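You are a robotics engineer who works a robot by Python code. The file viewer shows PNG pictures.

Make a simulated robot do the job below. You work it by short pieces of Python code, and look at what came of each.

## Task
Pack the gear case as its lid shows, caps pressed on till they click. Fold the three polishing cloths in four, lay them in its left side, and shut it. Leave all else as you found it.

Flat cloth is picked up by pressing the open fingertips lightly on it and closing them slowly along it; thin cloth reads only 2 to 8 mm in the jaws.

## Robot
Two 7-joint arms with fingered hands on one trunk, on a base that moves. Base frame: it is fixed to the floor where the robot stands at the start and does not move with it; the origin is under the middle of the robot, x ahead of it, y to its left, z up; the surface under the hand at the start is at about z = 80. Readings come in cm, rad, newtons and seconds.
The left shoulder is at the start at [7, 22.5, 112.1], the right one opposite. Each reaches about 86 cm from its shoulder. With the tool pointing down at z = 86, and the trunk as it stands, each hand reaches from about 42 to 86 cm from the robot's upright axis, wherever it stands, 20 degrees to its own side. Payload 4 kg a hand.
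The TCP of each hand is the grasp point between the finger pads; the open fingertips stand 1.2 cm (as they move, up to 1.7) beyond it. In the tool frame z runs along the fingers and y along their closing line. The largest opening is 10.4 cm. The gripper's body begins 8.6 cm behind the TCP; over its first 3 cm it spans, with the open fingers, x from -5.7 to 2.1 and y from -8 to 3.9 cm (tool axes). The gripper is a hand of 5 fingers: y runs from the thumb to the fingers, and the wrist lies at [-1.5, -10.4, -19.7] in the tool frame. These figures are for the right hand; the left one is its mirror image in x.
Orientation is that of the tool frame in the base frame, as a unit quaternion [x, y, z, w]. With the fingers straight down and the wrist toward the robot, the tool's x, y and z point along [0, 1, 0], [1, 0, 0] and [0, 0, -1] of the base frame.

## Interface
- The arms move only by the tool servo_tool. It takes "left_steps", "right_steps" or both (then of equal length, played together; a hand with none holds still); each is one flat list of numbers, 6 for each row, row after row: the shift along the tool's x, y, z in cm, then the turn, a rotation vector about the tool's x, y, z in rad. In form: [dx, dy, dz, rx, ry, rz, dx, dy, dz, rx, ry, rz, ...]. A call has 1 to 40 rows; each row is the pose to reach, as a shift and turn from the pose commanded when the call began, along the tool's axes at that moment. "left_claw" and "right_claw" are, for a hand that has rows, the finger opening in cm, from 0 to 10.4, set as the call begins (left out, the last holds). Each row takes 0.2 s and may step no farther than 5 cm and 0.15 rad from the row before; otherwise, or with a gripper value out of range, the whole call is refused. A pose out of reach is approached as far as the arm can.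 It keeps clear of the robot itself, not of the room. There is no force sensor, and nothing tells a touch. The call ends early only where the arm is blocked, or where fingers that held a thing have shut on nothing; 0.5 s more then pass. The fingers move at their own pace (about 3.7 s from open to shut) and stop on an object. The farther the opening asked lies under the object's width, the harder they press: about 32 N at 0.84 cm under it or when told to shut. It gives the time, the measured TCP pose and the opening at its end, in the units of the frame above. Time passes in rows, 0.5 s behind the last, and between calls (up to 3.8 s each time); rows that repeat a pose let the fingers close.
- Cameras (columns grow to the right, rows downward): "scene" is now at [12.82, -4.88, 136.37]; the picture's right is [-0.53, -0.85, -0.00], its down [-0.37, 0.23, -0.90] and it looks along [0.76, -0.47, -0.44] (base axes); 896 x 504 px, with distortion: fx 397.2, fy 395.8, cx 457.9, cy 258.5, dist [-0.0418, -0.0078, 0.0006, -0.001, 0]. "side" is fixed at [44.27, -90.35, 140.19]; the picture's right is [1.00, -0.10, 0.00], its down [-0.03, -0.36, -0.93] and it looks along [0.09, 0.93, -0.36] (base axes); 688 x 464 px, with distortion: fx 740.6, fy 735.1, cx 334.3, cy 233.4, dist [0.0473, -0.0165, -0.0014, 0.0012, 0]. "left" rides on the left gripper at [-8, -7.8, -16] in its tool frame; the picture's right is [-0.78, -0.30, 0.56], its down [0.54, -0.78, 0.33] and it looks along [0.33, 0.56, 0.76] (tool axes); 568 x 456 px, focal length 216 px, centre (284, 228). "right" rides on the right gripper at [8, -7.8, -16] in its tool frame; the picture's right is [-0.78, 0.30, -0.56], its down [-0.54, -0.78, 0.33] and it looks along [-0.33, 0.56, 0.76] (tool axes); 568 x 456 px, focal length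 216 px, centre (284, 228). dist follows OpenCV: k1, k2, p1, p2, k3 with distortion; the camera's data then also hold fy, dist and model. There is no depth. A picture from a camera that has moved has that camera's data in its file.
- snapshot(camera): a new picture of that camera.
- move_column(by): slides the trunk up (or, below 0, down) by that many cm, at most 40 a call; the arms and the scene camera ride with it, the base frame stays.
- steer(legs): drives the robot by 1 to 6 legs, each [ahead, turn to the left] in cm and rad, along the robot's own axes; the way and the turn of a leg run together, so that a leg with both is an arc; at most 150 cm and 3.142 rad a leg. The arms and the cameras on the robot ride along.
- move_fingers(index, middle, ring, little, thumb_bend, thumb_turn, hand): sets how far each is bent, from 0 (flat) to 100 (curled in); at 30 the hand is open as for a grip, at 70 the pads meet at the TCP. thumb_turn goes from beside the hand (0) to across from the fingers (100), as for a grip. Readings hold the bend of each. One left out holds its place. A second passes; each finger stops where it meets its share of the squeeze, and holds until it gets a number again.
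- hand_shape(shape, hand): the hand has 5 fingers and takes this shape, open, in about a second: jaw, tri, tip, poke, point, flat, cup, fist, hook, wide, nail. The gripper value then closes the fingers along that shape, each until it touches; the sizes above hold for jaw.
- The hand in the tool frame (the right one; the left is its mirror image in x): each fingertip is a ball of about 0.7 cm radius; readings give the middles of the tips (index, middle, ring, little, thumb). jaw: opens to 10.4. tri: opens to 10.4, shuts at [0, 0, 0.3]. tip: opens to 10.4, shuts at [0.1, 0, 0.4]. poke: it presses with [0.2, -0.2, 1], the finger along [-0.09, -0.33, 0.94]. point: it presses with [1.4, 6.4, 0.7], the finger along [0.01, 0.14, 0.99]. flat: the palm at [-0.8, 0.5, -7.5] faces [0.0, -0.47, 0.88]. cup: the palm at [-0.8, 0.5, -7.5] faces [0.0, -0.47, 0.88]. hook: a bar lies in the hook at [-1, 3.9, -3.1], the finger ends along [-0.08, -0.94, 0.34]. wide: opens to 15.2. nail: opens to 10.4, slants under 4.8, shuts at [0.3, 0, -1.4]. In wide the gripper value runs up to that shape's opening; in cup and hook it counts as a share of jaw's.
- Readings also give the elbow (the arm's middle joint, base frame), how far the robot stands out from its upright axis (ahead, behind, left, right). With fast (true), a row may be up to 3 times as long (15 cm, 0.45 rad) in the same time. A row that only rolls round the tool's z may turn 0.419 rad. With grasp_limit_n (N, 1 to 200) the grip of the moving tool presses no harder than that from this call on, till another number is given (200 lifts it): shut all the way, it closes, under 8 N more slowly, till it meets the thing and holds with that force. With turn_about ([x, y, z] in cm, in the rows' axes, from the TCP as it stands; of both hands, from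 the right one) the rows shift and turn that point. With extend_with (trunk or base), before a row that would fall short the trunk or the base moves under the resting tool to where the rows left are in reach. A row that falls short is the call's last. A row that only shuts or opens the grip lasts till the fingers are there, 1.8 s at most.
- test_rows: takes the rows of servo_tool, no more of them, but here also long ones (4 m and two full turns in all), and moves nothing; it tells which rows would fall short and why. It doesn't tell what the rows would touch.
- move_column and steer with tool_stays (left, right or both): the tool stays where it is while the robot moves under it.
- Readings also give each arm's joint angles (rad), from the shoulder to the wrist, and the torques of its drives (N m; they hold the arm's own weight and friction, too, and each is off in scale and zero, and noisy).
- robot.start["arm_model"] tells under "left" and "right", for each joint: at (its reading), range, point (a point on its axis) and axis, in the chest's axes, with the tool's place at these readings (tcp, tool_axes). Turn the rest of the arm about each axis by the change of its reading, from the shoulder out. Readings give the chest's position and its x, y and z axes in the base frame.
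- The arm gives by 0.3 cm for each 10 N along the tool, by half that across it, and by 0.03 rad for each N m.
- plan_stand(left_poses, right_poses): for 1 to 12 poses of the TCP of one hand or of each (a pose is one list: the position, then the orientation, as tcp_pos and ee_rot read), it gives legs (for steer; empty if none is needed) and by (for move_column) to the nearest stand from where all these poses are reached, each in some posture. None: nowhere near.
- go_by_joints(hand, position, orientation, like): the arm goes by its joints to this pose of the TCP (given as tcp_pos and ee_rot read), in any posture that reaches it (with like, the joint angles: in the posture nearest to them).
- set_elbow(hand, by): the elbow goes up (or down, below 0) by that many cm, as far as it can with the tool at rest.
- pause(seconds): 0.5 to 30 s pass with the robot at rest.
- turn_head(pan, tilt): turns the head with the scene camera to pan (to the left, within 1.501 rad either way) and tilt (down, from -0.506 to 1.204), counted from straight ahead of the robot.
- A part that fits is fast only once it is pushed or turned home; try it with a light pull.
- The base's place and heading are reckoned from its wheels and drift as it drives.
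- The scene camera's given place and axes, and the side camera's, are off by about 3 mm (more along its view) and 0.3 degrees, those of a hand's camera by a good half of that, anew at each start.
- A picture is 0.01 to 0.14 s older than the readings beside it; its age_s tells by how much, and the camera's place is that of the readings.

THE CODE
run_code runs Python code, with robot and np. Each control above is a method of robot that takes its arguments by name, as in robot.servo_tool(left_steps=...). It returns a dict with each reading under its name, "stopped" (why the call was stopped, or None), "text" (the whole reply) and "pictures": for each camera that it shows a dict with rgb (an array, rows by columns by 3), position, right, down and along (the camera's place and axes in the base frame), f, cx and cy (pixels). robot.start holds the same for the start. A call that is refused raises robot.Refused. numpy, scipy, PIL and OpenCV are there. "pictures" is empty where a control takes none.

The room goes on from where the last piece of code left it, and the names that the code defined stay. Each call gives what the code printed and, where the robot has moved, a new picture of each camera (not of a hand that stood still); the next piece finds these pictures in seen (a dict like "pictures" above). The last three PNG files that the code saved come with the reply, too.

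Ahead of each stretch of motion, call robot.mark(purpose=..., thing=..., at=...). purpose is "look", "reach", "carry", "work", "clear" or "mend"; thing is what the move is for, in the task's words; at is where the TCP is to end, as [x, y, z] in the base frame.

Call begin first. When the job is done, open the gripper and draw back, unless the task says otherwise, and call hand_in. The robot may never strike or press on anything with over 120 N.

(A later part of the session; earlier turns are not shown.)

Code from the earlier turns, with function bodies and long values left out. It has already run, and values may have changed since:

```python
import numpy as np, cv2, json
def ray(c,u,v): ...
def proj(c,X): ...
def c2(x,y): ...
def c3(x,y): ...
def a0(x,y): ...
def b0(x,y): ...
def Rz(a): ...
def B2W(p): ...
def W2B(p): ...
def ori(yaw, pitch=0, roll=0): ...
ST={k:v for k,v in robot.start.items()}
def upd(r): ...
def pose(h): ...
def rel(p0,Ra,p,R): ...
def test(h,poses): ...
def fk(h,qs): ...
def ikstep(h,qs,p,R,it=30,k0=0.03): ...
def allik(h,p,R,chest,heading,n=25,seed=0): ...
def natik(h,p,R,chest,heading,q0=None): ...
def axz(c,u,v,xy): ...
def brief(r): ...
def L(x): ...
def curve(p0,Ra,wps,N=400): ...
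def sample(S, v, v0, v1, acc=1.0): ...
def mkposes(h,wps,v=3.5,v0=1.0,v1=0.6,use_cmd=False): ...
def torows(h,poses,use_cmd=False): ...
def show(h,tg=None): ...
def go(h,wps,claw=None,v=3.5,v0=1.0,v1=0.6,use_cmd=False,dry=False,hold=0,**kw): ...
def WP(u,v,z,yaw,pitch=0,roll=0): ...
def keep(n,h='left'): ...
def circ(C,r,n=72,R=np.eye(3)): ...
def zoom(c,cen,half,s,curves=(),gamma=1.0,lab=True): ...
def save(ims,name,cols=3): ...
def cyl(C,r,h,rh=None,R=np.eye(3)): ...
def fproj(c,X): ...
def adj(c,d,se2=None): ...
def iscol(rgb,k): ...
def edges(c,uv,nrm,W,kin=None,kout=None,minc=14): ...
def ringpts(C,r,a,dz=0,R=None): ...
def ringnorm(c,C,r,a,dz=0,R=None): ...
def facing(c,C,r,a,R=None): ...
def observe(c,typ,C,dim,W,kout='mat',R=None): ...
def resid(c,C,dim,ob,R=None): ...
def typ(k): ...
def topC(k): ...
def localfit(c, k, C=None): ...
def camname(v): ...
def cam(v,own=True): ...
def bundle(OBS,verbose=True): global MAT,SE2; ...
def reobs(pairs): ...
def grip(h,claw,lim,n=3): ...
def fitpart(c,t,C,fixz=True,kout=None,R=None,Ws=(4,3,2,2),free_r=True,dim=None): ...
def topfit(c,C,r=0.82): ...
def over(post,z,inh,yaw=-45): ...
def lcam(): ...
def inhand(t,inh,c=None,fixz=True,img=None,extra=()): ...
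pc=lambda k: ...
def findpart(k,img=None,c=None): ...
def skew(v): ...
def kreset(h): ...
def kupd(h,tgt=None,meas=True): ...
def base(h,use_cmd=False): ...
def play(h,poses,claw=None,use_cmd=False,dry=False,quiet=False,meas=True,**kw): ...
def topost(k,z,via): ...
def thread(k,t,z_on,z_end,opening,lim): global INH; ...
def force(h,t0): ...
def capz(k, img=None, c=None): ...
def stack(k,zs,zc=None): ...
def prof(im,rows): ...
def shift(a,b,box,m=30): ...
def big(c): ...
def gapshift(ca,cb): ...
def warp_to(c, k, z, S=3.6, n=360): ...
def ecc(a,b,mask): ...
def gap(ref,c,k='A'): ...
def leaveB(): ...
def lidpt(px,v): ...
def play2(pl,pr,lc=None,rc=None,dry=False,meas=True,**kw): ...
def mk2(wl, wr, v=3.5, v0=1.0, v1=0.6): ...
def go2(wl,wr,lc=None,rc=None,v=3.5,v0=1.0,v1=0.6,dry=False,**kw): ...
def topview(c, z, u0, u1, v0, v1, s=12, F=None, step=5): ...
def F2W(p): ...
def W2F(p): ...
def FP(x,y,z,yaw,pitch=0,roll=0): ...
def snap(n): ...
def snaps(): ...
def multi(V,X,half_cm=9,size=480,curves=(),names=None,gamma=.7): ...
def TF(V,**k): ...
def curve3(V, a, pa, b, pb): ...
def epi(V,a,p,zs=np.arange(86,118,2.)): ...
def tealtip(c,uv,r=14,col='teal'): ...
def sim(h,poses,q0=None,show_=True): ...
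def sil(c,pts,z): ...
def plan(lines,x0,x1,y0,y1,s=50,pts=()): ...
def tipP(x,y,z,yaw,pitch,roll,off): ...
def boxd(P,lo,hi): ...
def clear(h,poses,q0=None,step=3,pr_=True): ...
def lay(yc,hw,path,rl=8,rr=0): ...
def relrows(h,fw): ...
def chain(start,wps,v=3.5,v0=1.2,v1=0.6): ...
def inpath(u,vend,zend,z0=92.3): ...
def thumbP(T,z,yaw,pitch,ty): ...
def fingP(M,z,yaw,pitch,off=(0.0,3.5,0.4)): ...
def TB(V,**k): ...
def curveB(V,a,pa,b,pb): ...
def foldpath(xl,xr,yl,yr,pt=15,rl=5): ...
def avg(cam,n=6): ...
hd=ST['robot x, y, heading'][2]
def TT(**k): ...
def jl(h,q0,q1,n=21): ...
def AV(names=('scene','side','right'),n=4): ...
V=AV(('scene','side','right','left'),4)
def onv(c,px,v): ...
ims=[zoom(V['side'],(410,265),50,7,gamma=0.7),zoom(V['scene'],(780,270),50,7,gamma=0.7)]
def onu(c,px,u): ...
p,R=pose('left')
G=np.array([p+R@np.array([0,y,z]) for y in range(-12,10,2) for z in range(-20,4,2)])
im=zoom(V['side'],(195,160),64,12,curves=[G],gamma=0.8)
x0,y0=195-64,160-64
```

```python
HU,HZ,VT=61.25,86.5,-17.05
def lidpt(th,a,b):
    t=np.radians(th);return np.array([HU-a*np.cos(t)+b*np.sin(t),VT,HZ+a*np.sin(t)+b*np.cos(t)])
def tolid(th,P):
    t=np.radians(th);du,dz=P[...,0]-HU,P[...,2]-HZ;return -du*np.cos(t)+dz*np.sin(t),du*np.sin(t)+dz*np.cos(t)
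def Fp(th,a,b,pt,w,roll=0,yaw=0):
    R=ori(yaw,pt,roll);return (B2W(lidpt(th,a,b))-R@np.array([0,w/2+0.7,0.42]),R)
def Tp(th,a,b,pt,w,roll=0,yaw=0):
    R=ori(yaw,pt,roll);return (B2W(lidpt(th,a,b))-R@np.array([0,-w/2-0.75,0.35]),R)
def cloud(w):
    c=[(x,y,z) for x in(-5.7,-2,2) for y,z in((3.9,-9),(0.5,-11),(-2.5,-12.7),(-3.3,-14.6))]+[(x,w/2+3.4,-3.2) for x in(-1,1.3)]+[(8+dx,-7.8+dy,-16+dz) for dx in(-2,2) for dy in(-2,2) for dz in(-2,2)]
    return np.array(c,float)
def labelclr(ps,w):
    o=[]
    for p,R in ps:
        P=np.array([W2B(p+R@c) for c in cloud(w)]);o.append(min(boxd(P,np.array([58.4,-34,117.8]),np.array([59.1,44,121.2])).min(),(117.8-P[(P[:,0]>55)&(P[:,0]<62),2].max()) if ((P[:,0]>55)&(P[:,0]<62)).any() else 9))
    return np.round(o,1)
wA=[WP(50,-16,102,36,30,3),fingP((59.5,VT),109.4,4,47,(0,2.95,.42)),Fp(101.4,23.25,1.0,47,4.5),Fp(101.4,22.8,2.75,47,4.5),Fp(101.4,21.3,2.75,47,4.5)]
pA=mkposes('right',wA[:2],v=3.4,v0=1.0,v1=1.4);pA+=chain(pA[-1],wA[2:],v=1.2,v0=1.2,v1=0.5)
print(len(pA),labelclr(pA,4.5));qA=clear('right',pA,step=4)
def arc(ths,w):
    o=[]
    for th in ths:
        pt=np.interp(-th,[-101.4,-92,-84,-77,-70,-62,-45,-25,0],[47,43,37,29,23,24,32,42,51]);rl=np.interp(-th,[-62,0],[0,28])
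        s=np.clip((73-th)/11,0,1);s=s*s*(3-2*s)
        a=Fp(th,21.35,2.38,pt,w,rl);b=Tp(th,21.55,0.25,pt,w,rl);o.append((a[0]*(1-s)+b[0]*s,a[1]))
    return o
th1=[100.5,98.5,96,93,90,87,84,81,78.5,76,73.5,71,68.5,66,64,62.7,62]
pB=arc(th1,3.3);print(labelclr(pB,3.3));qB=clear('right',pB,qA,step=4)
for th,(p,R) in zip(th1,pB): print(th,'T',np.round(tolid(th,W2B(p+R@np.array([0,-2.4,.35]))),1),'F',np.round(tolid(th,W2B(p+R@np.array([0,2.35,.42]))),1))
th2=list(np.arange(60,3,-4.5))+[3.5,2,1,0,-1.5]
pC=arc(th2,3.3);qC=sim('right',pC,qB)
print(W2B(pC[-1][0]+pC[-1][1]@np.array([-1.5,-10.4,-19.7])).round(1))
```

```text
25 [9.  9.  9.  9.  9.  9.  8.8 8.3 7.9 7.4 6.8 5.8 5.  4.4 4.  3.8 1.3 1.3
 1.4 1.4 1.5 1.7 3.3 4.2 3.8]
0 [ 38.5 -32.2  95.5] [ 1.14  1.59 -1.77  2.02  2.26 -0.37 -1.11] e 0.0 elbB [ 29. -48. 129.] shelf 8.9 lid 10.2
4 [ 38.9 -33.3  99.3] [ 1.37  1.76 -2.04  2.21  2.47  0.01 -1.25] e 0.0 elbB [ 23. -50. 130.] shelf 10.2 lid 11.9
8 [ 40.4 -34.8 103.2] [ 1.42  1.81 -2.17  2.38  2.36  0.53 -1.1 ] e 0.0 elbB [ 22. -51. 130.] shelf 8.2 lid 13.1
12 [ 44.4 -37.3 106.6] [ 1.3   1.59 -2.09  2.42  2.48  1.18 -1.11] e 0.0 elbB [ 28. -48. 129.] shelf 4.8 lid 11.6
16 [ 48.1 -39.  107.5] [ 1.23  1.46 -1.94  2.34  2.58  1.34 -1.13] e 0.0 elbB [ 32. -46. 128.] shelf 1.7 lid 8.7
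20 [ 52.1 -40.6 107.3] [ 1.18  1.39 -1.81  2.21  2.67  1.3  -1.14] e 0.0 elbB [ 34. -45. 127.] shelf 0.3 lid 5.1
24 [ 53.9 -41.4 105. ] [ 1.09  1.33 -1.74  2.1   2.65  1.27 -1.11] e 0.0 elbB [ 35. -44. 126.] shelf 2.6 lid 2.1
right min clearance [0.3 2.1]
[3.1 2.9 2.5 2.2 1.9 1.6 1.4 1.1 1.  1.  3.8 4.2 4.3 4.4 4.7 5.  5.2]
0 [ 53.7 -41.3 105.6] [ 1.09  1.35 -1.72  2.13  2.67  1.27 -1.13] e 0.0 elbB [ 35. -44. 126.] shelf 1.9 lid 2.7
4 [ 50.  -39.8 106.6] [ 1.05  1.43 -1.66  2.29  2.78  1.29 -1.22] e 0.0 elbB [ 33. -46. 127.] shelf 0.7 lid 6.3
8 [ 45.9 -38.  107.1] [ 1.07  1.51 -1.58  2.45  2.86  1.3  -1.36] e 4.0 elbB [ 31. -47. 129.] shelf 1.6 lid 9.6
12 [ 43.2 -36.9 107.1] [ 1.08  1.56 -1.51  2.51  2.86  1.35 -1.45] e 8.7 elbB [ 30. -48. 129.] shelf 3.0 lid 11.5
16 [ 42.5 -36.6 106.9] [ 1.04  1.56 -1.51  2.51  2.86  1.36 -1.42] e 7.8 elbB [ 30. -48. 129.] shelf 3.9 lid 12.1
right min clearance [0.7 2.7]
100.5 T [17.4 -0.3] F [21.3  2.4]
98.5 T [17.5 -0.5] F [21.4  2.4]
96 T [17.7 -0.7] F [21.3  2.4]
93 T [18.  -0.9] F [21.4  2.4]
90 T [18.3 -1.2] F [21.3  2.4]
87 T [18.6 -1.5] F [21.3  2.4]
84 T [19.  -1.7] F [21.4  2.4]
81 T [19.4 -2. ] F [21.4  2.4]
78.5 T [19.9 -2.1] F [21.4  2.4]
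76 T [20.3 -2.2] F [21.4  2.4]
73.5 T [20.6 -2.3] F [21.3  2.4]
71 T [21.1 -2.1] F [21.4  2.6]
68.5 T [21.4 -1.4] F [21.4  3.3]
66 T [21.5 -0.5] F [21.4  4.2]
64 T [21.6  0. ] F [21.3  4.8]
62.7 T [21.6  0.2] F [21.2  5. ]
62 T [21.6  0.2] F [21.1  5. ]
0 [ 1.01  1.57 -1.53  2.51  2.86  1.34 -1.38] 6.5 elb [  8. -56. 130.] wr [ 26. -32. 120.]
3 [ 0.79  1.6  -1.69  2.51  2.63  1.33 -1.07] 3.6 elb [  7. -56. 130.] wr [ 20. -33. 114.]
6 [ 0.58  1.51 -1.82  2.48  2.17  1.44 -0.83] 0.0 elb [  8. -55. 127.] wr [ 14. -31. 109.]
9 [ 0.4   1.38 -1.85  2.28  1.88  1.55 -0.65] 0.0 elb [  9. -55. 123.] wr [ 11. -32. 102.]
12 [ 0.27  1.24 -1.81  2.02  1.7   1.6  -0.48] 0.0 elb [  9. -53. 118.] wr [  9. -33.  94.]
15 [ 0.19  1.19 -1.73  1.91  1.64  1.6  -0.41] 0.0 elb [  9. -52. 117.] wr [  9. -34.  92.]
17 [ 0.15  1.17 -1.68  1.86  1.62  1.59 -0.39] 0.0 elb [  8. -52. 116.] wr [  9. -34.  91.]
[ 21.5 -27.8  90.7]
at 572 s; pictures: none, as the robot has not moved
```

```python
YW=35
def arc(ths,w,yaw=YW):
    o=[]
    for th in ths:
        pt=np.interp(-th,[-101.4,-92,-84,-77,-70,-62,-45,-25,0],[46,41,34,26,20,21,29,40,50]);rl=np.interp(-th,[-101.4,-77,-45,0],[5,15,18,10])
        s=np.clip((73-th)/11,0,1);s=s*s*(3-2*s)
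        R=ori(yaw,pt,rl);sh=B2W([0,1,0])*(W2B(R@np.array([0,w/2+0.7,0]))[1])
        a=Fp(th,21.35,2.55,pt,w,rl,yaw);b=Tp(th,21.55,0.25,pt,w,rl,yaw);o.append(((a[0]+sh)*(1-s)+(b[0]-sh)*s,a[1]))
    return o
def FA(a,b,w=4.5):
    p,R=Fp(101.4,a,b,46,w,5,YW);return (p+B2W([0,1,0])*(W2B(R@np.array([0,2.35,0]))[1]),R)
p1=FA(23.3,1.0)
wA=[WP(50,-16,102,52,28,5),(p1[0]+B2W([-7,0,0.1]),p1[1]),p1,FA(22.9,3.0),FA(21.35,3.0)]
pA=mkposes('right',wA[:2],v=3.4,v0=1.0,v1=1.4);pA+=chain(pA[-1],wA[2:],v=1.2,v0=1.2,v1=0.5)
print(len(pA),labelclr(pA,4.5));qA=clear('right',pA,step=4)
pB=arc(th1,3.3);print(labelclr(pB,3.3));qB=clear('right',pB,qA,step=4)
pC=arc(th2,3.3);qC=sim('right',pC,qB)
for th,(p,R) in list(zip(th1+th2,pB+pC))[::2]: print(th,'T',np.round(tolid(th,W2B(p+R@np.array([0,-2.4,.35]))),1),'I',np.round(tolid(th,W2B(p+R@np.array([.87,2.35,.42]))),1),'M',np.round(tolid(th,W2B(p+R@np.array([-.87,2.35,.42]))),1))
chest=np.array(ST['chest position'])
m,j,qn,_=natik('right',*wA[1],chest,hd);print('low elbow',qn.round(2));sim('right',(pA[-10:]+pB+pC)[::1],qn)
allp=pA[2::3]+pB[1::2]+pC[1::2]
print(robot.test_rows(right_steps=torows('right',allp))['text'][:900])
```

```text
20 [9.  9.  9.  9.  7.6 6.2 3.9 2.9 2.  1.5 1.2 1.2 1.3 1.3 1.3 1.3 1.5 3.
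 3.9 4.7]
0 [ 38.5 -32.2  95.8] [ 1.15  1.59 -1.76  2.01  2.3  -0.38 -1.15] e 0.0 elbB [ 29. -48. 130.] shelf 8.8 lid 10.3
4 [ 39.7 -34.2 101.8] [ 1.64  1.84 -2.22  2.15  2.84 -0.18 -1.63] e 0.0 elbB [ 21. -51. 129.] shelf 7.9 lid 11.5
8 [ 45.3 -38.  106.8] [ 2.25  2.08 -2.57  2.13  2.64 -0.08 -1.51] e 1.2 elbB [ 16. -49. 120.] shelf 2.3 lid 8.7
12 [ 49.6 -40.1 107.4] [ 2.45  2.06 -2.57  2.02  2.49 -0.08 -1.34] e 7.5 elbB [ 19. -49. 118.] shelf 0.2 lid 5.3
16 [ 53.7 -41.8 107.2] [ 2.61  2.03 -2.57  1.92  2.46 -0.11 -1.3 ] e 13.3 elbB [ 21. -48. 118.] shelf 0.5 lid 2.5
19 [ 54.4 -42.1 105. ] [ 2.67  2.09 -2.57  1.88  2.44 -0.15 -1.35] e 16.3 elbB [ 21. -47. 116.] shelf 2.6 lid 0.2
right min clearance [0.2 0.2]
[4.  2.6 2.3 1.9 1.5 1.2 1.  0.7 0.6 0.6 0.6 0.7 0.6 1.7 1.8 1.9 2.1]
0 [ 54.1 -41.7 105.6] [ 2.65  2.06 -2.57  1.89  2.45 -0.13 -1.32] e 16.0 elbB [ 21. -48. 117.] shelf 2.0 lid 1.0
4 [ 50.5 -40.2 106.7] [ 2.41  1.89 -2.57  1.96  2.55 -0.12 -1.22] e 7.4 elbB [ 22. -49. 122.] shelf 0.6 lid 3.7
8 [ 46.4 -38.4 107.2] [ 1.59  1.77 -1.98  2.05  2.33 -0.14 -0.75] e 0.0 elbB [ 23. -50. 130.] shelf -0.3 lid 6.4
12 [ 43.4 -37.1 107.2] [ 1.19  1.8  -1.59  2.13  1.97 -0.2  -0.29] e 0.0 elbB [ 23. -50. 132.] shelf 0.6 lid 8.4
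16 [ 42.2 -36.6 106.8] [ 1.25  1.83 -1.68  2.17  2.04 -0.17 -0.38] e 0.0 elbB [ 22. -50. 132.] shelf 1.8 lid 9.3
right min clearance [-0.3  1. ]
0 [ 1.32  1.85 -1.76  2.18  2.09 -0.16 -0.46] 0.0 elb [ -1. -55. 132.] wr [ 27. -47. 120.]
3 [ 1.84  2.05 -2.33  2.24  2.27 -0.19 -0.9 ] 0.0 elb [ -7. -52. 125.] wr [ 22. -46. 115.]
6 [ 2.1   2.4  -2.57  2.22  2.2  -0.34 -1.19] 1.0 elb [-13. -45. 117.] wr [ 17. -44. 110.]
9 [ 2.19  2.57 -2.57  2.14  2.34 -0.49 -1.61] 6.0 elb [-14. -41. 113.] wr [ 16. -46. 107.]
12 [ 2.23  2.57 -2.57  2.02  2.62 -0.57 -2.06] 12.5 elb [-14. -41. 113.] wr [ 15. -48. 105.]
15 [ 2.24  2.57 -2.57  1.97  2.73 -0.61 -2.22] 15.1 elb [-14. -41. 112.] wr [ 15. -49. 104.]
17 [ 2.25  2.57 -2.57  1.94  2.75 -0.62 -2.25] 16.1 elb [-13. -41. 112.] wr [ 15. -50. 103.]
100.5 T [17.6  0.4] I [21.3  2. ] M [21.4  3.1]
96 T [17.9  0. ] I [21.4  2. ] M [21.3  3.1]
90 T [18.4 -0.5] I [21.5  2. ] M [21.2  3.1]
84 T [19.1 -1. ] I [21.6  2. ] M [21.1  3.1]
78.5 T [19.9 -1.3] I [21.7  2. ] M [21.   3.1]
73.5 T [20.7 -1.4] I [21.7  2.1] M [21.  3.]
68.5 T [21.3 -0.8] I [21.9  2.7] M [21.1  3.6]
64 T [21.5  0.1] I [21.8  3.7] M [21.   4.5]
62 T [21.6  0.2] I [21.7  3.9] M [20.8  4.6]
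55.5 T [21.6  0.2] I [21.6  3.9] M [20.6  4.6]
46.5 T [21.6  0.2] I [21.3  4. ] M [20.2  4.5]
37.5 T [21.6  0.2] I [21.1  4.1] M [19.9  4.5]
28.5 T [21.5  0.2] I [20.8  4.1] M [19.6  4.4]
19.5 T [21.6  0.2] I [20.5  4.1] M [19.2  4.2]
10.5 T [21.6  0.2] I [20.1  4.1] M [18.9  4. ]
3.5 T [21.6  0.2] I [19.8  4. ] M [18.6  3.9]
1 T [21.6  0.3] I [19.6  4. ] M [18.5  3.8]
-1.5 T [21.6  0.2] I [19.5  3.9] M [18.3  3.7]
low elbow [-0.91  1.11  0.53  2.11  0.93  0.08  0.23]
0 [-0.86  1.14  0.5   2.07  0.93  0.09  0.25] 0.0 elb [ -2. -53. 121.] wr [ 27. -47. 113.]
3 [-0.72  1.22  0.37  1.97  0.95  0.11  0.28] 0.0 elb [  1. -54. 121.] wr [ 30. -48. 113.]
6 [-0.5   1.31  0.15  1.86  0.97  0.16  0.32] 0.0 elb [  4. -54. 122.] wr [ 34. -49. 113.]
9 [-0.35  1.3  -0.04  1.79  0.96  0.21  0.31] 0.0 elb [  5. -54. 121.] wr [ 34. -50. 111.]
12 [-0.61  1.37  0.2   1.87  0.99  0.18  0.36] 0.0 elb [  4. -55. 124.] wr [ 33. -49. 113.]
15 [-1.15  1.39  0.76  1.97  0.62  0.12  0.84] 1.5 elb [  3. -55. 127.] wr [ 32. -49. 117.]
18 [-1.15  1.14  1.28  2.22 -0.53  0.18  2.06] 21.7 elb [ -4. -53. 125.] wr [ 26. -48. 130.]
21 [-1.09  1.26  0.87  2.12 -1.47  0.43  3.  ] 0.1 elb [ -1. -54. 125.] wr [ 29. -47. 121.]
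24 [-0.95  1.17  0.78  2.15 -1.52  0.52  3.  ] 0.1 elb [ -2. -53. 123.] wr [ 28. -47. 121.]
27 [-0.85  1.06  0.72  2.18 -1.56  0.59  3.  ] 0.0 elb [ -4. -52. 119.] wr [ 27. -47. 120.]
30 [-0.84  0.77  0.67  2.24 -1.47  0.61  2.68] 0.0 elb [ -9. -46. 114.] wr [ 22. -46. 115.]
33 [-0.83  0.47  0.61  2.22 -1.35  0.65  2.25] 0.0 elb [-13. -38. 110.] wr [ 17. -44. 109.]
36 [-0.78  0.21  0.59  2.12 -1.2   0.78  1.83] 0.0 elb [-15. -30. 107.] wr [ 14. -43. 103.]
39 [-0.72  0.05  0.6   1.94 -1.09  0.91  1.5 ] 0.0 elb [-14. -25. 105.] wr [ 11. -41.  96.]
42 [-0.68  0.01  0.6   1.86 -1.05  0.96  1.38] 0.0 elb [-13. -24. 104.] wr [ 11. -41.  94.]
44 [-0.67  0.01  0.59  1.82 -1.03  0.98  1.35] 0.0 elb [-12. -24. 104.] wr [ 11. -41.  93.]
every row is in reach
right fingertips at the last pose, as now bent (base frame): [[38.8, -22.6, 90.9], [39.8, -24.1, 90.7], [34.3, -29.4, 91.0], [34.5, -30.8, 91.1], [34.8, -25.4, 85.1]]
at 572 s; pictures: scene, side
```

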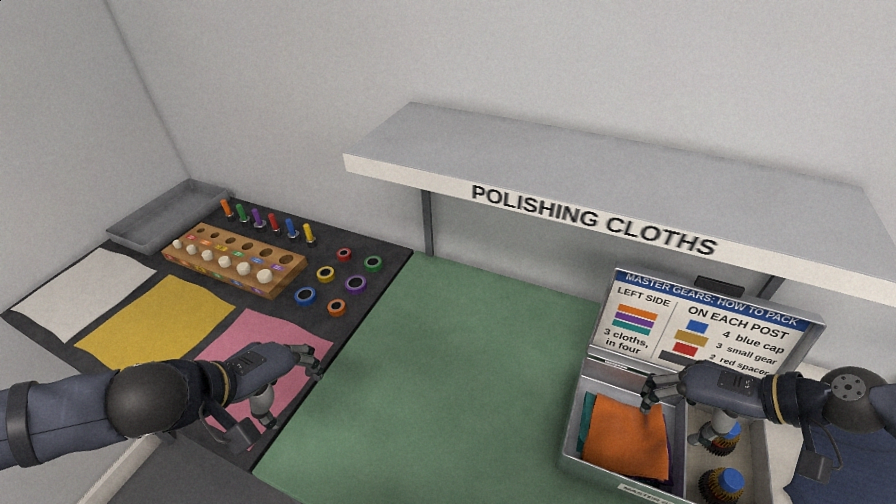

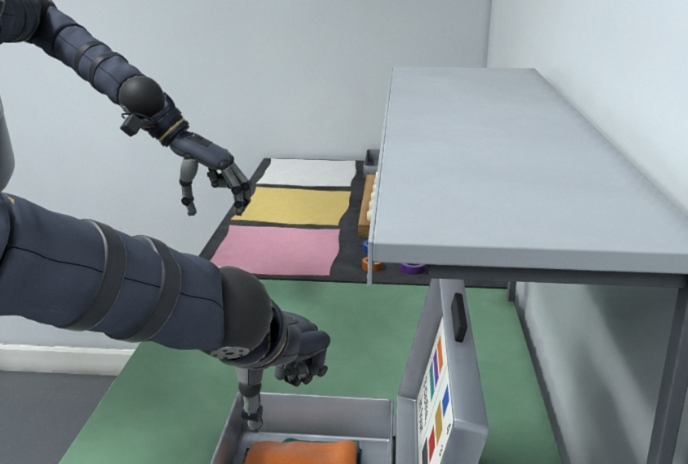

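```python
def arc(ths,w,yaw):
    o=[]
    for th in ths:
        pt=np.interp(-th,[-101.4,-92,-84,-77,-70,-62,-45,-25,0],[48,44,38,30,24,25,32,42,51]);rl=np.interp(-th,[-101.4,-70,0],[0,0,0])
        s=np.clip((73-th)/11,0,1);s=s*s*(3-2*s)
        a=Fp(th,21.3,2.42,pt,w,rl,yaw);b=Tp(th,21.55,0.25,pt,w,rl,yaw)
        sh=B2W([0,1,0])*(W2B(a[1]@np.array([0,w/2+0.7,0]))[1]);o.append(((a[0]+sh)*(1-s)+(b[0]-sh)*s,a[1]))
    return o
hb=np.radians(-10.75);c0=np.array(ST['chest position']);b0=np.array(ST['robot x, y, heading'][:2]+[0])
for dh in (0,-8,-15):
  for yaw in (0,10):
    h2=hb+np.radians(dh);ch=b0+Rz(h2-hd)@(c0-b0)
    ps=arc([101.4,92,84,77,70,62,50,37,25,12,0],3.3,yaw)
    m,j,qs,_=natik('right',*ps[0],ch,h2);print('heading',dh,'yaw',yaw)
    for i,(p,R) in enumerate(ps):
        qs,e,er,pts=ikstep('right',qs,Rz(h2).T@(p-ch),Rz(h2).T@R,15,0.03)
        if i in(0,3,5,7,10): print('  ',qs.round(2),round(e,1),'elb',W2B(Rz(h2)@pts[3]+ch).round(0),'wr',W2B(Rz(h2)@pts[5]+ch).round(0))
```

```text
heading 0 yaw 0
   [ 0.27  0.25 -0.35  1.83 -0.4  -0.66  0.68] 0.0 elb [ 18. -30. 100.] wr [ 44. -19. 111.]
   [ 0.27  0.36 -0.38  2.19 -0.09 -1.24  0.54] 0.0 elb [ 17. -34. 101.] wr [ 38. -19. 119.]
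   [ 0.26  0.38 -0.38  2.28 -0.04 -1.39  0.54] 0.0 elb [ 17. -34. 101.] wr [ 36. -19. 120.]
   [-0.22  0.43 -0.41  2.39 -0.47 -0.95  0.75] 0.0 elb [  2. -36. 100.] wr [ 26. -19. 111.]
   [-0.54  0.3  -0.37  1.94 -1.9  -0.49  2.01] 0.0 elb [ -8. -32. 102.] wr [ 19. -19.  93.]
heading 0 yaw 10
   [ 0.27  0.32 -0.29  1.81 -0.01 -0.52  0.39] 0.0 elb [ 17. -33. 101.] wr [ 45. -22. 111.]
   [ 0.26  0.45 -0.32  2.18  0.16 -1.12  0.41] 0.0 elb [ 17. -36. 102.] wr [ 38. -22. 119.]
   [ 0.25  0.48 -0.32  2.27  0.2  -1.27  0.43] 0.0 elb [ 16. -37. 102.] wr [ 36. -22. 120.]
   [-0.26  0.48 -0.28  2.39 -0.16 -0.78  0.54] 0.0 elb [  1. -37. 102.] wr [ 26. -22. 111.]
   [-0.61  0.03 -0.03  1.95 -0.6   0.24  0.59] 0.0 elb [-10. -24. 102.] wr [ 20. -22.  93.]
heading -8 yaw 0
   [ 0.39  0.17 -0.5   1.7  -0.41 -0.63  0.7 ] 0.0 elb [ 17. -30. 101.] wr [ 44. -19. 111.]
   [ 0.4   0.29 -0.55  2.07 -0.08 -1.21  0.56] 0.0 elb [ 17. -34. 102.] wr [ 38. -19. 119.]
   [ 0.4   0.31 -0.55  2.17 -0.03 -1.36  0.55] 0.0 elb [ 16. -34. 102.] wr [ 36. -19. 120.]
   [-0.03  0.43 -0.6   2.31 -0.43 -0.98  0.75] 0.0 elb [  3. -36. 100.] wr [ 26. -19. 111.]
   [-0.43  0.29 -0.47  1.9  -1.85 -0.42  1.94] 0.0 elb [ -9. -30. 101.] wr [ 19. -19.  93.]
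heading -8 yaw 10
   [ 0.4   0.23 -0.45  1.69  0.   -0.49  0.37] 0.0 elb [ 17. -32. 101.] wr [ 45. -22. 111.]
   [ 0.39  0.35 -0.48  2.06  0.16 -1.09  0.39] 0.0 elb [ 16. -36. 102.] wr [ 38. -22. 119.]
   [ 0.39  0.39 -0.49  2.16  0.2  -1.25  0.41] 0.0 elb [ 16. -37. 103.] wr [ 36. -22. 120.]
   [-0.07  0.47 -0.47  2.31 -0.13 -0.81  0.52] 0.0 elb [  2. -37. 101.] wr [ 26. -22. 111.]
   [-0.5   0.11 -0.18  1.9  -0.62  0.18  0.62] 0.0 elb [-10. -24. 101.] wr [ 20. -22.  93.]
heading -15 yaw 0
   [ 0.49  0.1  -0.63  1.59 -0.42 -0.6   0.74] 0.0 elb [ 17. -30. 102.] wr [ 44. -19. 111.]
   [ 0.51  0.23 -0.7   1.97 -0.06 -1.18  0.59] 0.0 elb [ 16. -34. 103.] wr [ 38. -19. 119.]
   [ 0.51  0.26 -0.71  2.06 -0.   -1.33  0.59] 0.0 elb [ 16. -35. 103.] wr [ 36. -19. 120.]
   [ 0.13  0.41 -0.76  2.23 -0.4  -0.99  0.78] 0.0 elb [  3. -37. 100.] wr [ 26. -19. 111.]
   [-0.32  0.29 -0.59  1.85 -1.78 -0.39  1.87] 0.0 elb [ -9. -30. 100.] wr [ 19. -19.  93.]
heading -15 yaw 10
   [ 0.5   0.15 -0.57  1.57  0.01 -0.45  0.37] 0.0 elb [ 17. -32. 102.] wr [ 45. -22. 111.]
   [ 0.5   0.28 -0.63  1.96  0.18 -1.06  0.39] 0.0 elb [ 15. -36. 103.] wr [ 38. -22. 119.]
   [ 0.51  0.31 -0.64  2.06  0.22 -1.21  0.42] 0.0 elb [ 15. -37. 103.] wr [ 36. -22. 120.]
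   [ 0.09  0.45 -0.63  2.23 -0.11 -0.81  0.53] 0.0 elb [  2. -37. 100.] wr [ 26. -22. 111.]
   [-0.4   0.16 -0.32  1.85 -0.64  0.14  0.64] 0.0 elb [-11. -25. 100.] wr [ 20. -22.  93.]
at 572 s; pictures: none, as the robot has not moved
```

```python
robot.mark(purpose='reach',thing='lid of the gear case',at=L(B2W([66,-17,106])))
r=robot.steer(legs=[[0,-0.54]]);upd(r);print(r['stopped'],ST['robot x, y, heading']);kreset('right');kreset('left');show('right');show('left')
hd=ST['robot x, y, heading'][2];chest=np.array(ST['chest position'])
V=AV(('scene','side','right','left'),3)
Pk=np.array([B2W(x) for x in([66.63,-13.74,107.88],[66.64,-20.51,107.77],[66.32,-13.6,106.24],[66.28,-20.46,106.16],[65.24,-32.85,106.2],[41.17,-1.23,86.38],[60.9,-1.12,86.26])])
ims=multi(V,B2W([66.5,-17,107]),half_cm=7,size=590,curves=[Pk],names=['scene','side','left'],gamma=0.7)
save(ims,'a.png',3)
```

```text
None [0.1, 0.31, -0.339]
right t=574.6 B=[ 33.64 -37.2   94.95] w=6.15 q=[ 1.16  1.56 -1.78  1.99  2.24 -0.41 -1.09] elb=[  1. -56. 129.] chest=130.43
left t=574.6 B=[44.9  17.83 97.07] w=6.9 q=[ 1.18  1.38 -1.73  2.31  0.51 -0.68  0.96] elb=[ 23.  52. 127.] chest=130.43
at 575 s; pictures: scene, right, left, side, a.png
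```

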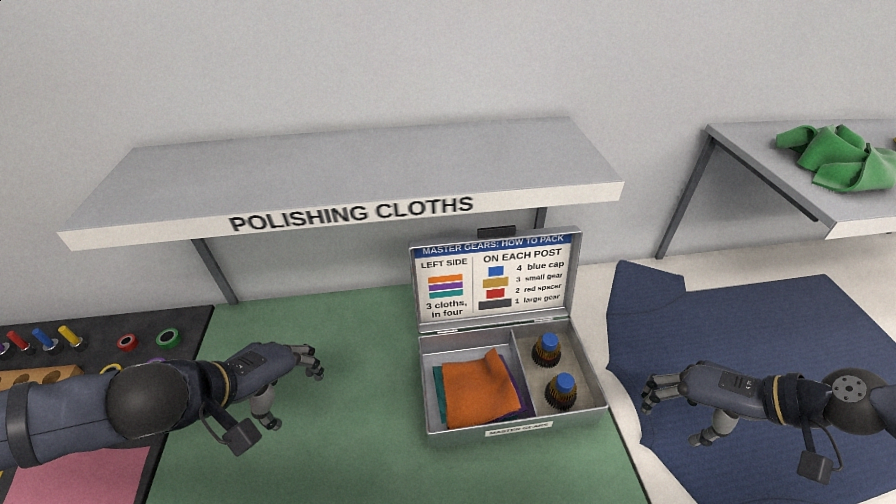

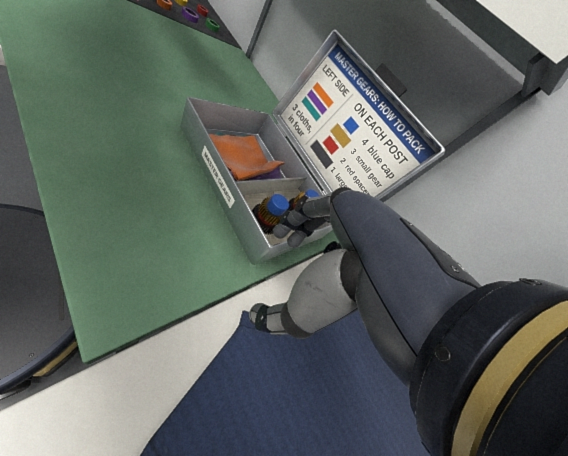

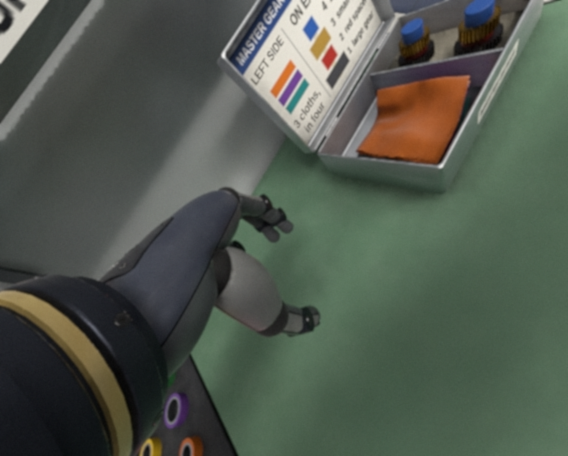

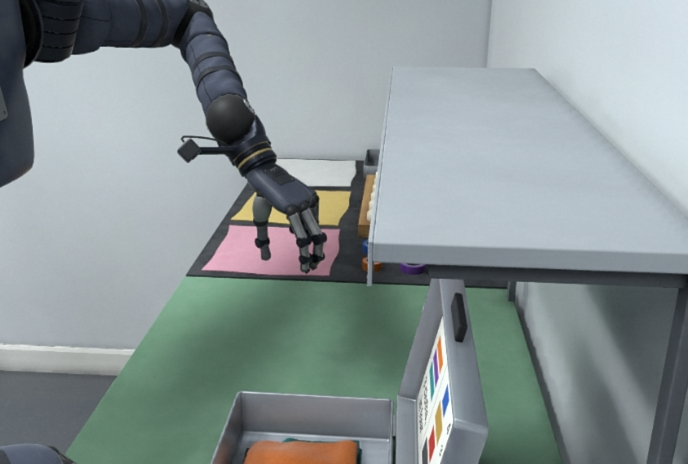

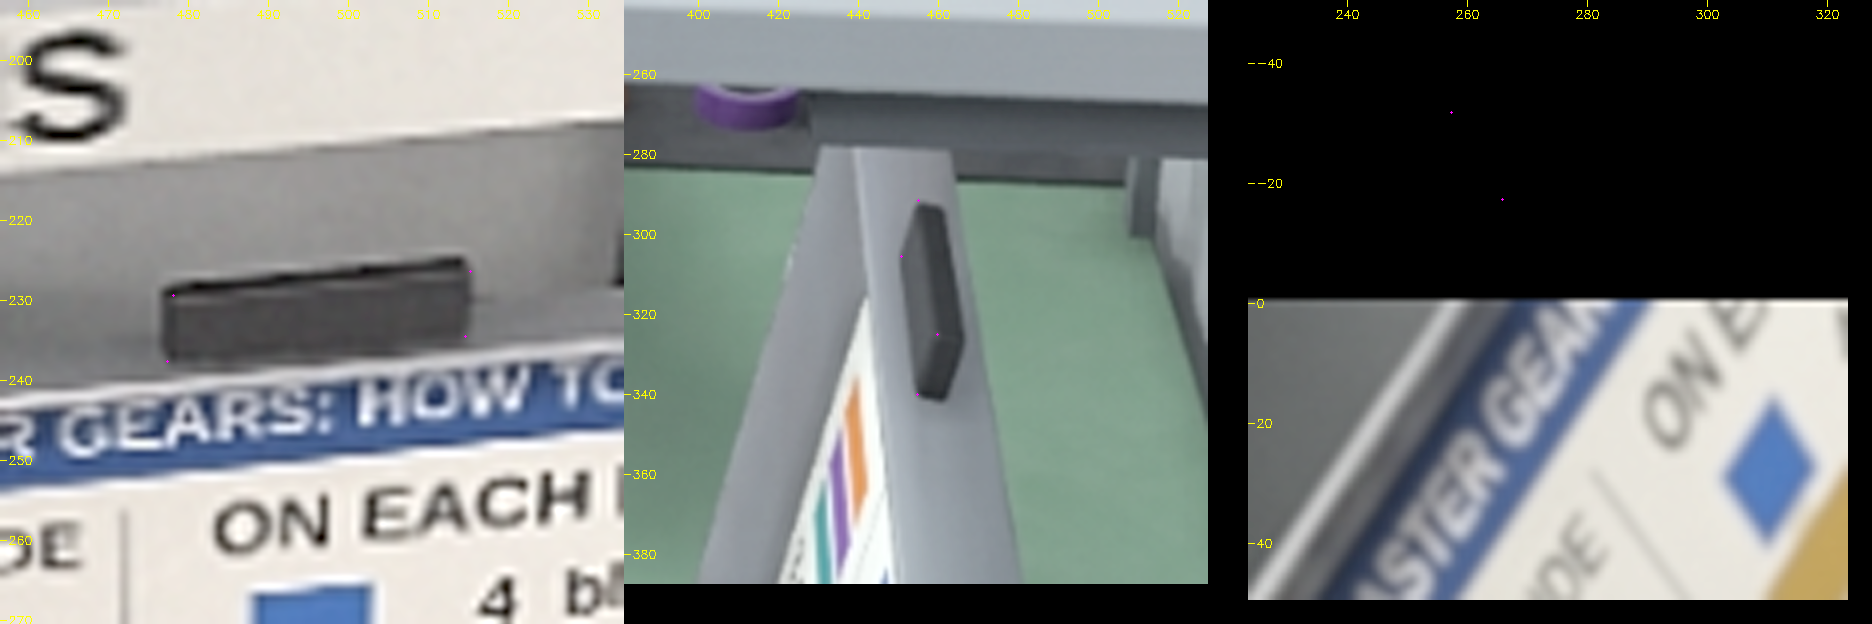

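```python
ims=multi(V,B2W([50.5,-11,84]),half_cm=10,size=760,names=['scene','left','right'],gamma=0.7)
save(ims[:2],'a.png',2);save(ims[2:],'b.png',1)
```

```text
at 575 s; pictures: a.png, b.png
```

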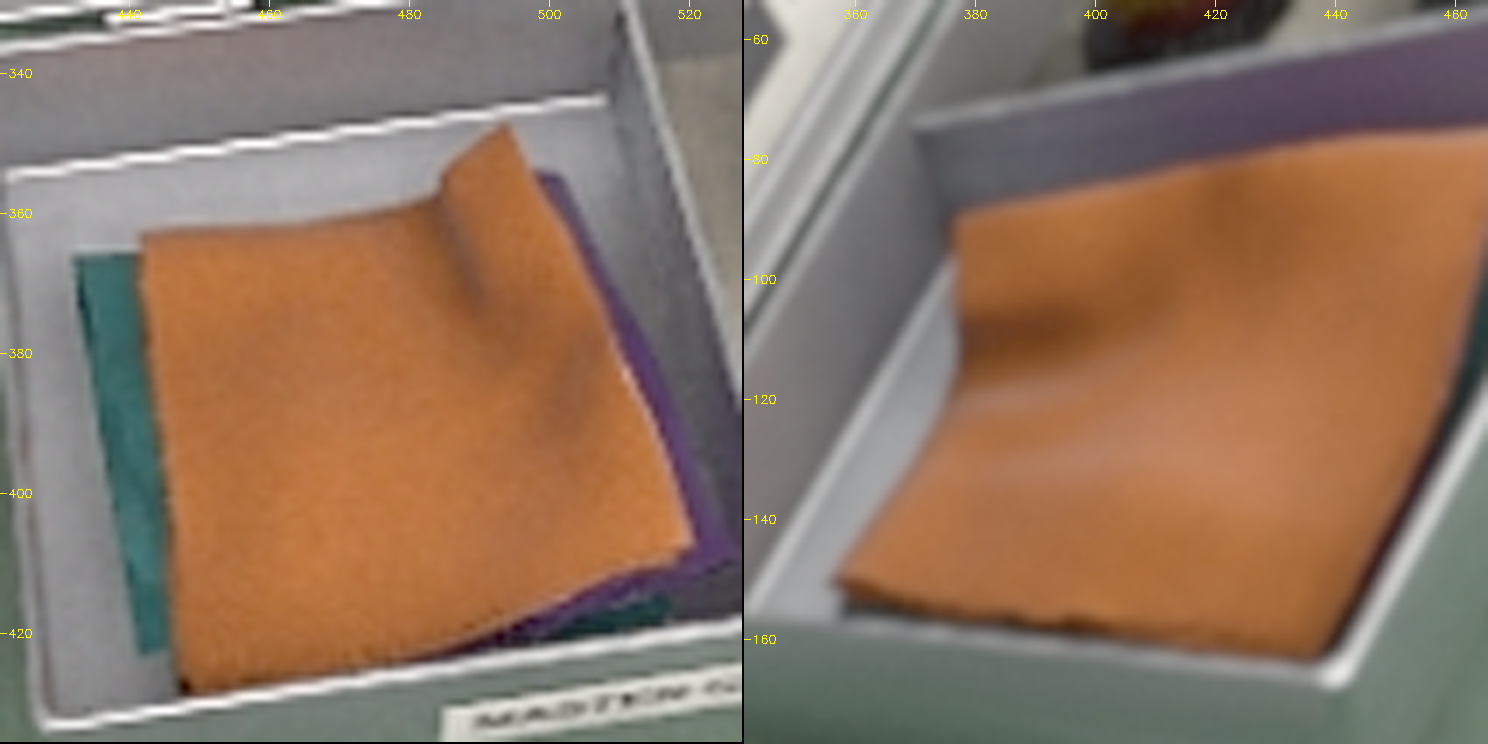

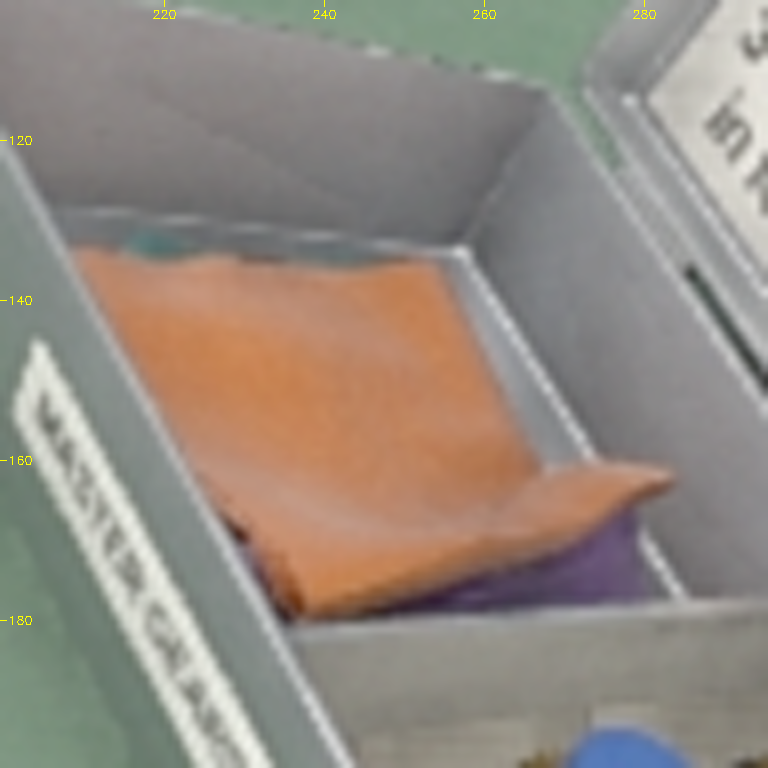

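```python
TB(V,scene=(494,347.5),left=(376.5,89.5),right=(284,162))
TB(V,scene=(484.5,355),left=(377,103),right=(273,160.5))
TB(V,scene=(483,358.5),left=(377.5,114),right=(267,161))
TB(V,scene=(520.5,407),right=(238,179))
TB(V,scene=(441.5,363),left=(356.5,150),right=(254,135.5))
C=curveB(V,'scene',[(500,358),(507,372),(513,385),(517,395)],'right',[(284,162),(275,167),(262,172),(250,176),(238,179)])
```

```text
B [ 56.86 -15.67  85.57] [0.26, 0.25, 0.08]
B [ 56.12 -13.76  84.22] [0.11, 0.37, 0.33]
B [ 55.92 -13.    82.96] [0.61, 0.4, 0.56]
B [ 44.43 -18.16  83.98] [0.03, 0.03]
B [56.24 -5.04 83.01] [0.21, 0.13, 0.11]
(500, 358) [ 54.2 -16.5  85.3] 0.01
(507, 372) [ 51.2 -17.2  85. ] 0.02
(513, 385) [ 48.6 -17.7  84.7] 0.01
(517, 395) [ 46.6 -18.   84.4] 0.01
at 575 s; pictures: none, as the robot has not moved
```

```python
offF=(0,3.75,0.42)
tgt=fingP((53.5,-14.5),93,8,0,offF)
q0=np.array(ST['right_joint angles'])
m,j,q1,pts=natik('right',*tgt,chest,hd);print(q1.round(2),m)
def jl2(h,q0,q1,n=11):
    for t in np.linspace(0,1,n):
        x,Rr,pts,axs=fk(h,q0+(q1-q0)*t);P=Rz(hd)@x+chest;Rw=Rz(hd)@Rr
        S=np.array([W2B(P+Rw@np.array(a)) for a in((0.85,3.8,.4),(-.86,3.8,.4),(0,-3.8,.3),(1.3,6,-2.8),(-1,6,-2.8),(-4,3,-4),(-4.5,-1,-4),(8,-7.8,-16))])
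        print(round(t,2),W2B(P).round(0),'zmin',S[:,2].min().round(1),'umax',S[:,0].max().round(1),'wr',W2B(Rz(hd)@pts[5]+chest).round(0),'el',W2B(Rz(hd)@pts[3]+chest).round(0))
jl2('right',q0,q1)
print('rows instead:')
ps=mkposes('right',[WP(42,-26,96,40,5,3),tgt],v=3.2,v0=1.0,v1=1.0)
q=sim('right',ps)
```

```text
[ 0.42  0.34 -0.68  1.91  0.26 -1.41  0.49] 0.59
0.0 [ 34. -37.  95.] zmin 94.0 umax 38.5 wr [ 26. -49. 112.] el [  1. -56. 129.]
0.1 [ 34. -33.  94.] zmin 93.2 umax 39.3 wr [ 29. -45. 112.] el [  4. -56. 127.]
0.2 [ 35. -30.  93.] zmin 92.4 umax 40.2 wr [ 32. -42. 112.] el [  7. -56. 125.]
0.3 [ 36. -27.  92.] zmin 91.4 umax 41.4 wr [ 34. -38. 111.] el [ 10. -55. 122.]
0.4 [ 38. -24.  91.] zmin 90.5 umax 42.9 wr [ 36. -34. 111.] el [ 13. -53. 119.]
0.5 [ 40. -22.  91.] zmin 90.0 umax 44.9 wr [ 37. -30. 111.] el [ 15. -51. 116.]
0.6 [ 42. -19.  91.] zmin 90.1 umax 47.1 wr [ 38. -27. 112.] el [ 16. -49. 113.]
0.7 [ 44. -17.  91.] zmin 90.6 umax 49.4 wr [ 39. -24. 112.] el [ 17. -46. 110.]
0.8 [ 47. -15.  92.] zmin 91.5 umax 52.0 wr [ 39. -21. 112.] el [ 17. -42. 107.]
0.9 [ 48. -15.  93.] zmin 92.4 umax 54.4 wr [ 39. -19. 113.] el [ 17. -39. 105.]
1.0 [ 50. -15.  93.] zmin 93.0 umax 55.9 wr [ 40. -18. 113.] el [ 16. -35. 102.]
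rows instead:
0 [ 1.16  1.53 -1.75  2.01  2.1  -0.4  -0.94] 0.0 elb [-21. -52. 129.] wr [  6. -54. 113.]
3 [ 1.23  1.3  -1.74  2.06  1.39 -0.43 -0.11] 0.0 elb [-14. -55. 127.] wr [ 14. -49. 114.]
6 [ 1.16  1.03 -1.61  2.05  0.83 -0.69  0.63] 0.0 elb [ -5. -55. 123.] wr [ 21. -42. 115.]
9 [ 1.08  0.75 -1.52  1.97  0.57 -1.04  1.04] 0.0 elb [  2. -52. 118.] wr [ 27. -34. 114.]
11 [ 1.06  0.64 -1.5   1.9   0.52 -1.15  1.13] 0.0 elb [  5. -51. 117.] wr [ 29. -32. 113.]
at 575 s; pictures: none, as the robot has not moved
```

```python
def FA(a,b,yaw,w=4.5):
    p,R=Fp(101.4,a,b,48,w,0,yaw);return (p+B2W([0,1,0])*(W2B(R@np.array([0,2.35,0]))[1]),R)
def simB(ps,q0,every=4):
    qs=np.array(q0)
    for i,(p,R) in enumerate(ps):
        qp=qs;qs,e,er,pts=ikstep('right',qs,Rz(hd).T@(p-chest),Rz(hd).T@R,6,0.03)
        if i%every==0 or i==len(ps)-1: print('  ',i,qs.round(2),'e',round(e,1),'dq',abs(qs-qp).max().round(2),'elb',W2B(Rz(hd)@pts[3]+chest).round(0))
    return qs
for yaw in (8,-6):
    p1=FA(23.3,1.0,yaw)
    wA=[WP(51,-16,99,yaw,25),(p1[0]+B2W([-7,0,0.0]),p1[1])]
    pA=chain(tgt,wA,v=3.2,v0=1.0,v1=1.4);pA+=chain(pA[-1],[p1,FA(22.9,2.85,yaw),FA(21.3,2.85,yaw)],v=1.2,v0=1.2,v1=0.5)
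    pB=arc(th1,3.3,yaw);pC=arc(th2,3.3,yaw)
    print('yaw',yaw,labelclr(pA,4.5).min(),labelclr(pB,3.3).min())
    simB(pA+pB+pC,q,5)
```

```text
yaw 8 1.6 1.0
   0 [ 1.04  0.66 -1.5   1.94  0.46 -1.14  1.16] e 0.0 dq 0.06 elb [ 24. -45. 117.]
   5 [ 0.88  0.79 -1.42  2.12 -0.15 -1.04  1.39] e 0.0 dq 0.12 elb [ 19. -48. 115.]
   10 [ 0.86  0.75 -1.3   1.99 -0.46 -0.88  1.52] e 0.0 dq 0.04 elb [ 20. -47. 114.]
   15 [ 0.91  0.65 -1.27  1.79 -0.42 -0.77  1.5 ] e 0.0 dq 0.04 elb [ 22. -45. 114.]
   20 [ 0.88  0.61 -1.25  1.7  -0.45 -0.72  1.51] e 0.0 dq 0.04 elb [ 23. -44. 113.]
   25 [ 0.93  0.71 -1.28  1.93 -0.18 -0.88  1.35] e 0.0 dq 0.07 elb [ 22. -46. 115.]
   30 [ 1.03  0.77 -1.31  2.09  0.18 -1.07  1.2 ] e 0.0 dq 0.05 elb [ 22. -48. 118.]
   35 [ 1.03  0.79 -1.3   2.14  0.23 -1.13  1.18] e 0.0 dq 0.01 elb [ 21. -48. 118.]
   40 [ 0.81  0.87 -1.33  2.28 -0.14 -1.11  1.32] e 0.0 dq 0.11 elb [ 17. -49. 115.]
   45 [ 0.46  0.9  -1.37  2.23 -0.83 -1.02  1.62] e 0.0 dq 0.14 elb [ 10. -49. 111.]
   50 [ 0.27  0.82 -1.39  1.96 -1.31 -1.01  1.96] e 0.0 dq 0.05 elb [  7. -47. 108.]
   54 [ 0.24  0.79 -1.38  1.88 -1.4  -1.01  2.04] e 0.0 dq 0.02 elb [  6. -46. 107.]
yaw -6 1.6 1.1
   0 [ 1.04  0.65 -1.5   1.93  0.46 -1.17  1.18] e 0.0 dq 0.06 elb [ 24. -45. 117.]
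   5 [ 0.9   0.65 -1.46  2.1  -0.11 -1.39  1.48] e 0.0 dq 0.11 elb [ 22. -45. 114.]
   10 [ 0.92  0.63 -1.42  2.02 -0.48 -1.3   1.55] e 0.0 dq 0.04 elb [ 23. -44. 114.]
   15 [ 0.94  0.55 -1.36  1.82 -0.45 -1.17  1.53] e 0.0 dq 0.04 elb [ 25. -42. 114.]
   20 [ 0.92  0.49 -1.33  1.67 -0.49 -1.07  1.57] e 0.0 dq 0.02 elb [ 25. -41. 113.]
   25 [ 0.91  0.56 -1.29  1.88 -0.33 -1.19  1.43] e 0.0 dq 0.05 elb [ 24. -43. 113.]
   30 [ 0.93  0.61 -1.23  2.06 -0.   -1.38  1.27] e 0.0 dq 0.06 elb [ 24. -44. 114.]
   35 [ 0.94  0.63 -1.2   2.13  0.09 -1.45  1.24] e 0.0 dq 0.01 elb [ 23. -44. 115.]
   40 [ 0.81  0.68 -1.27  2.25 -0.14 -1.47  1.33] e 0.0 dq 0.09 elb [ 20. -45. 112.]
   45 [ 0.53  0.74 -1.42  2.25 -0.71 -1.4   1.52] e 0.0 dq 0.12 elb [ 14. -46. 108.]
   50 [ 0.33  0.7  -1.48  1.98 -1.16 -1.34  1.8 ] e 0.0 dq 0.07 elb [  9. -44. 105.]
   55 [ 0.26  0.66 -1.44  1.86 -1.27 -1.3   1.89] e 0.0 dq 0.02 elb [  8. -43. 104.]
at 575 s; pictures: none, as the robot has not moved
```

```python
wp=[WP(42,-26,96,40,5,3),fingP((54,-14.5),92,10,-1,offF),fingP((55.1,-14.4),87,8,-3,offF)]
ps=mkposes('right',wp,v=3.2,v0=1.0,v1=1.0)
ps+=chain(ps[-1],[fingP((55.1,-14.8),85,8,-3,offF),fingP((55.1,-15.4),83.5,8,-3,offF)],v=0.8,v0=0.8,v1=0.3)
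clear('right',ps,pr_=False)
robot.mark(purpose='work',thing='pat the orange polishing cloth flat',at=L(ps[-1][0]))
r=play('right',ps,meas=False)
V=AV(('scene','left','right'),2)
ims=multi(V,B2W([50.5,-11,84]),half_cm=10,size=590,names=['scene','left','right'],gamma=0.7)
save(ims,'a.png',3)
```

```text
right min clearance [13.8  4.5]
right t=578.9 B=[ 51.42 -15.85  84.16] w=6.15 q=[ 1.    0.56 -1.61  1.63  0.49 -0.93  1.13] elb=[ 25. -43. 115.] chest=130.34 err=[0.   0.07 0.04] rerr=[0.006 0.001 0.003]
at 579 s; pictures: scene, right, side, a.png
```

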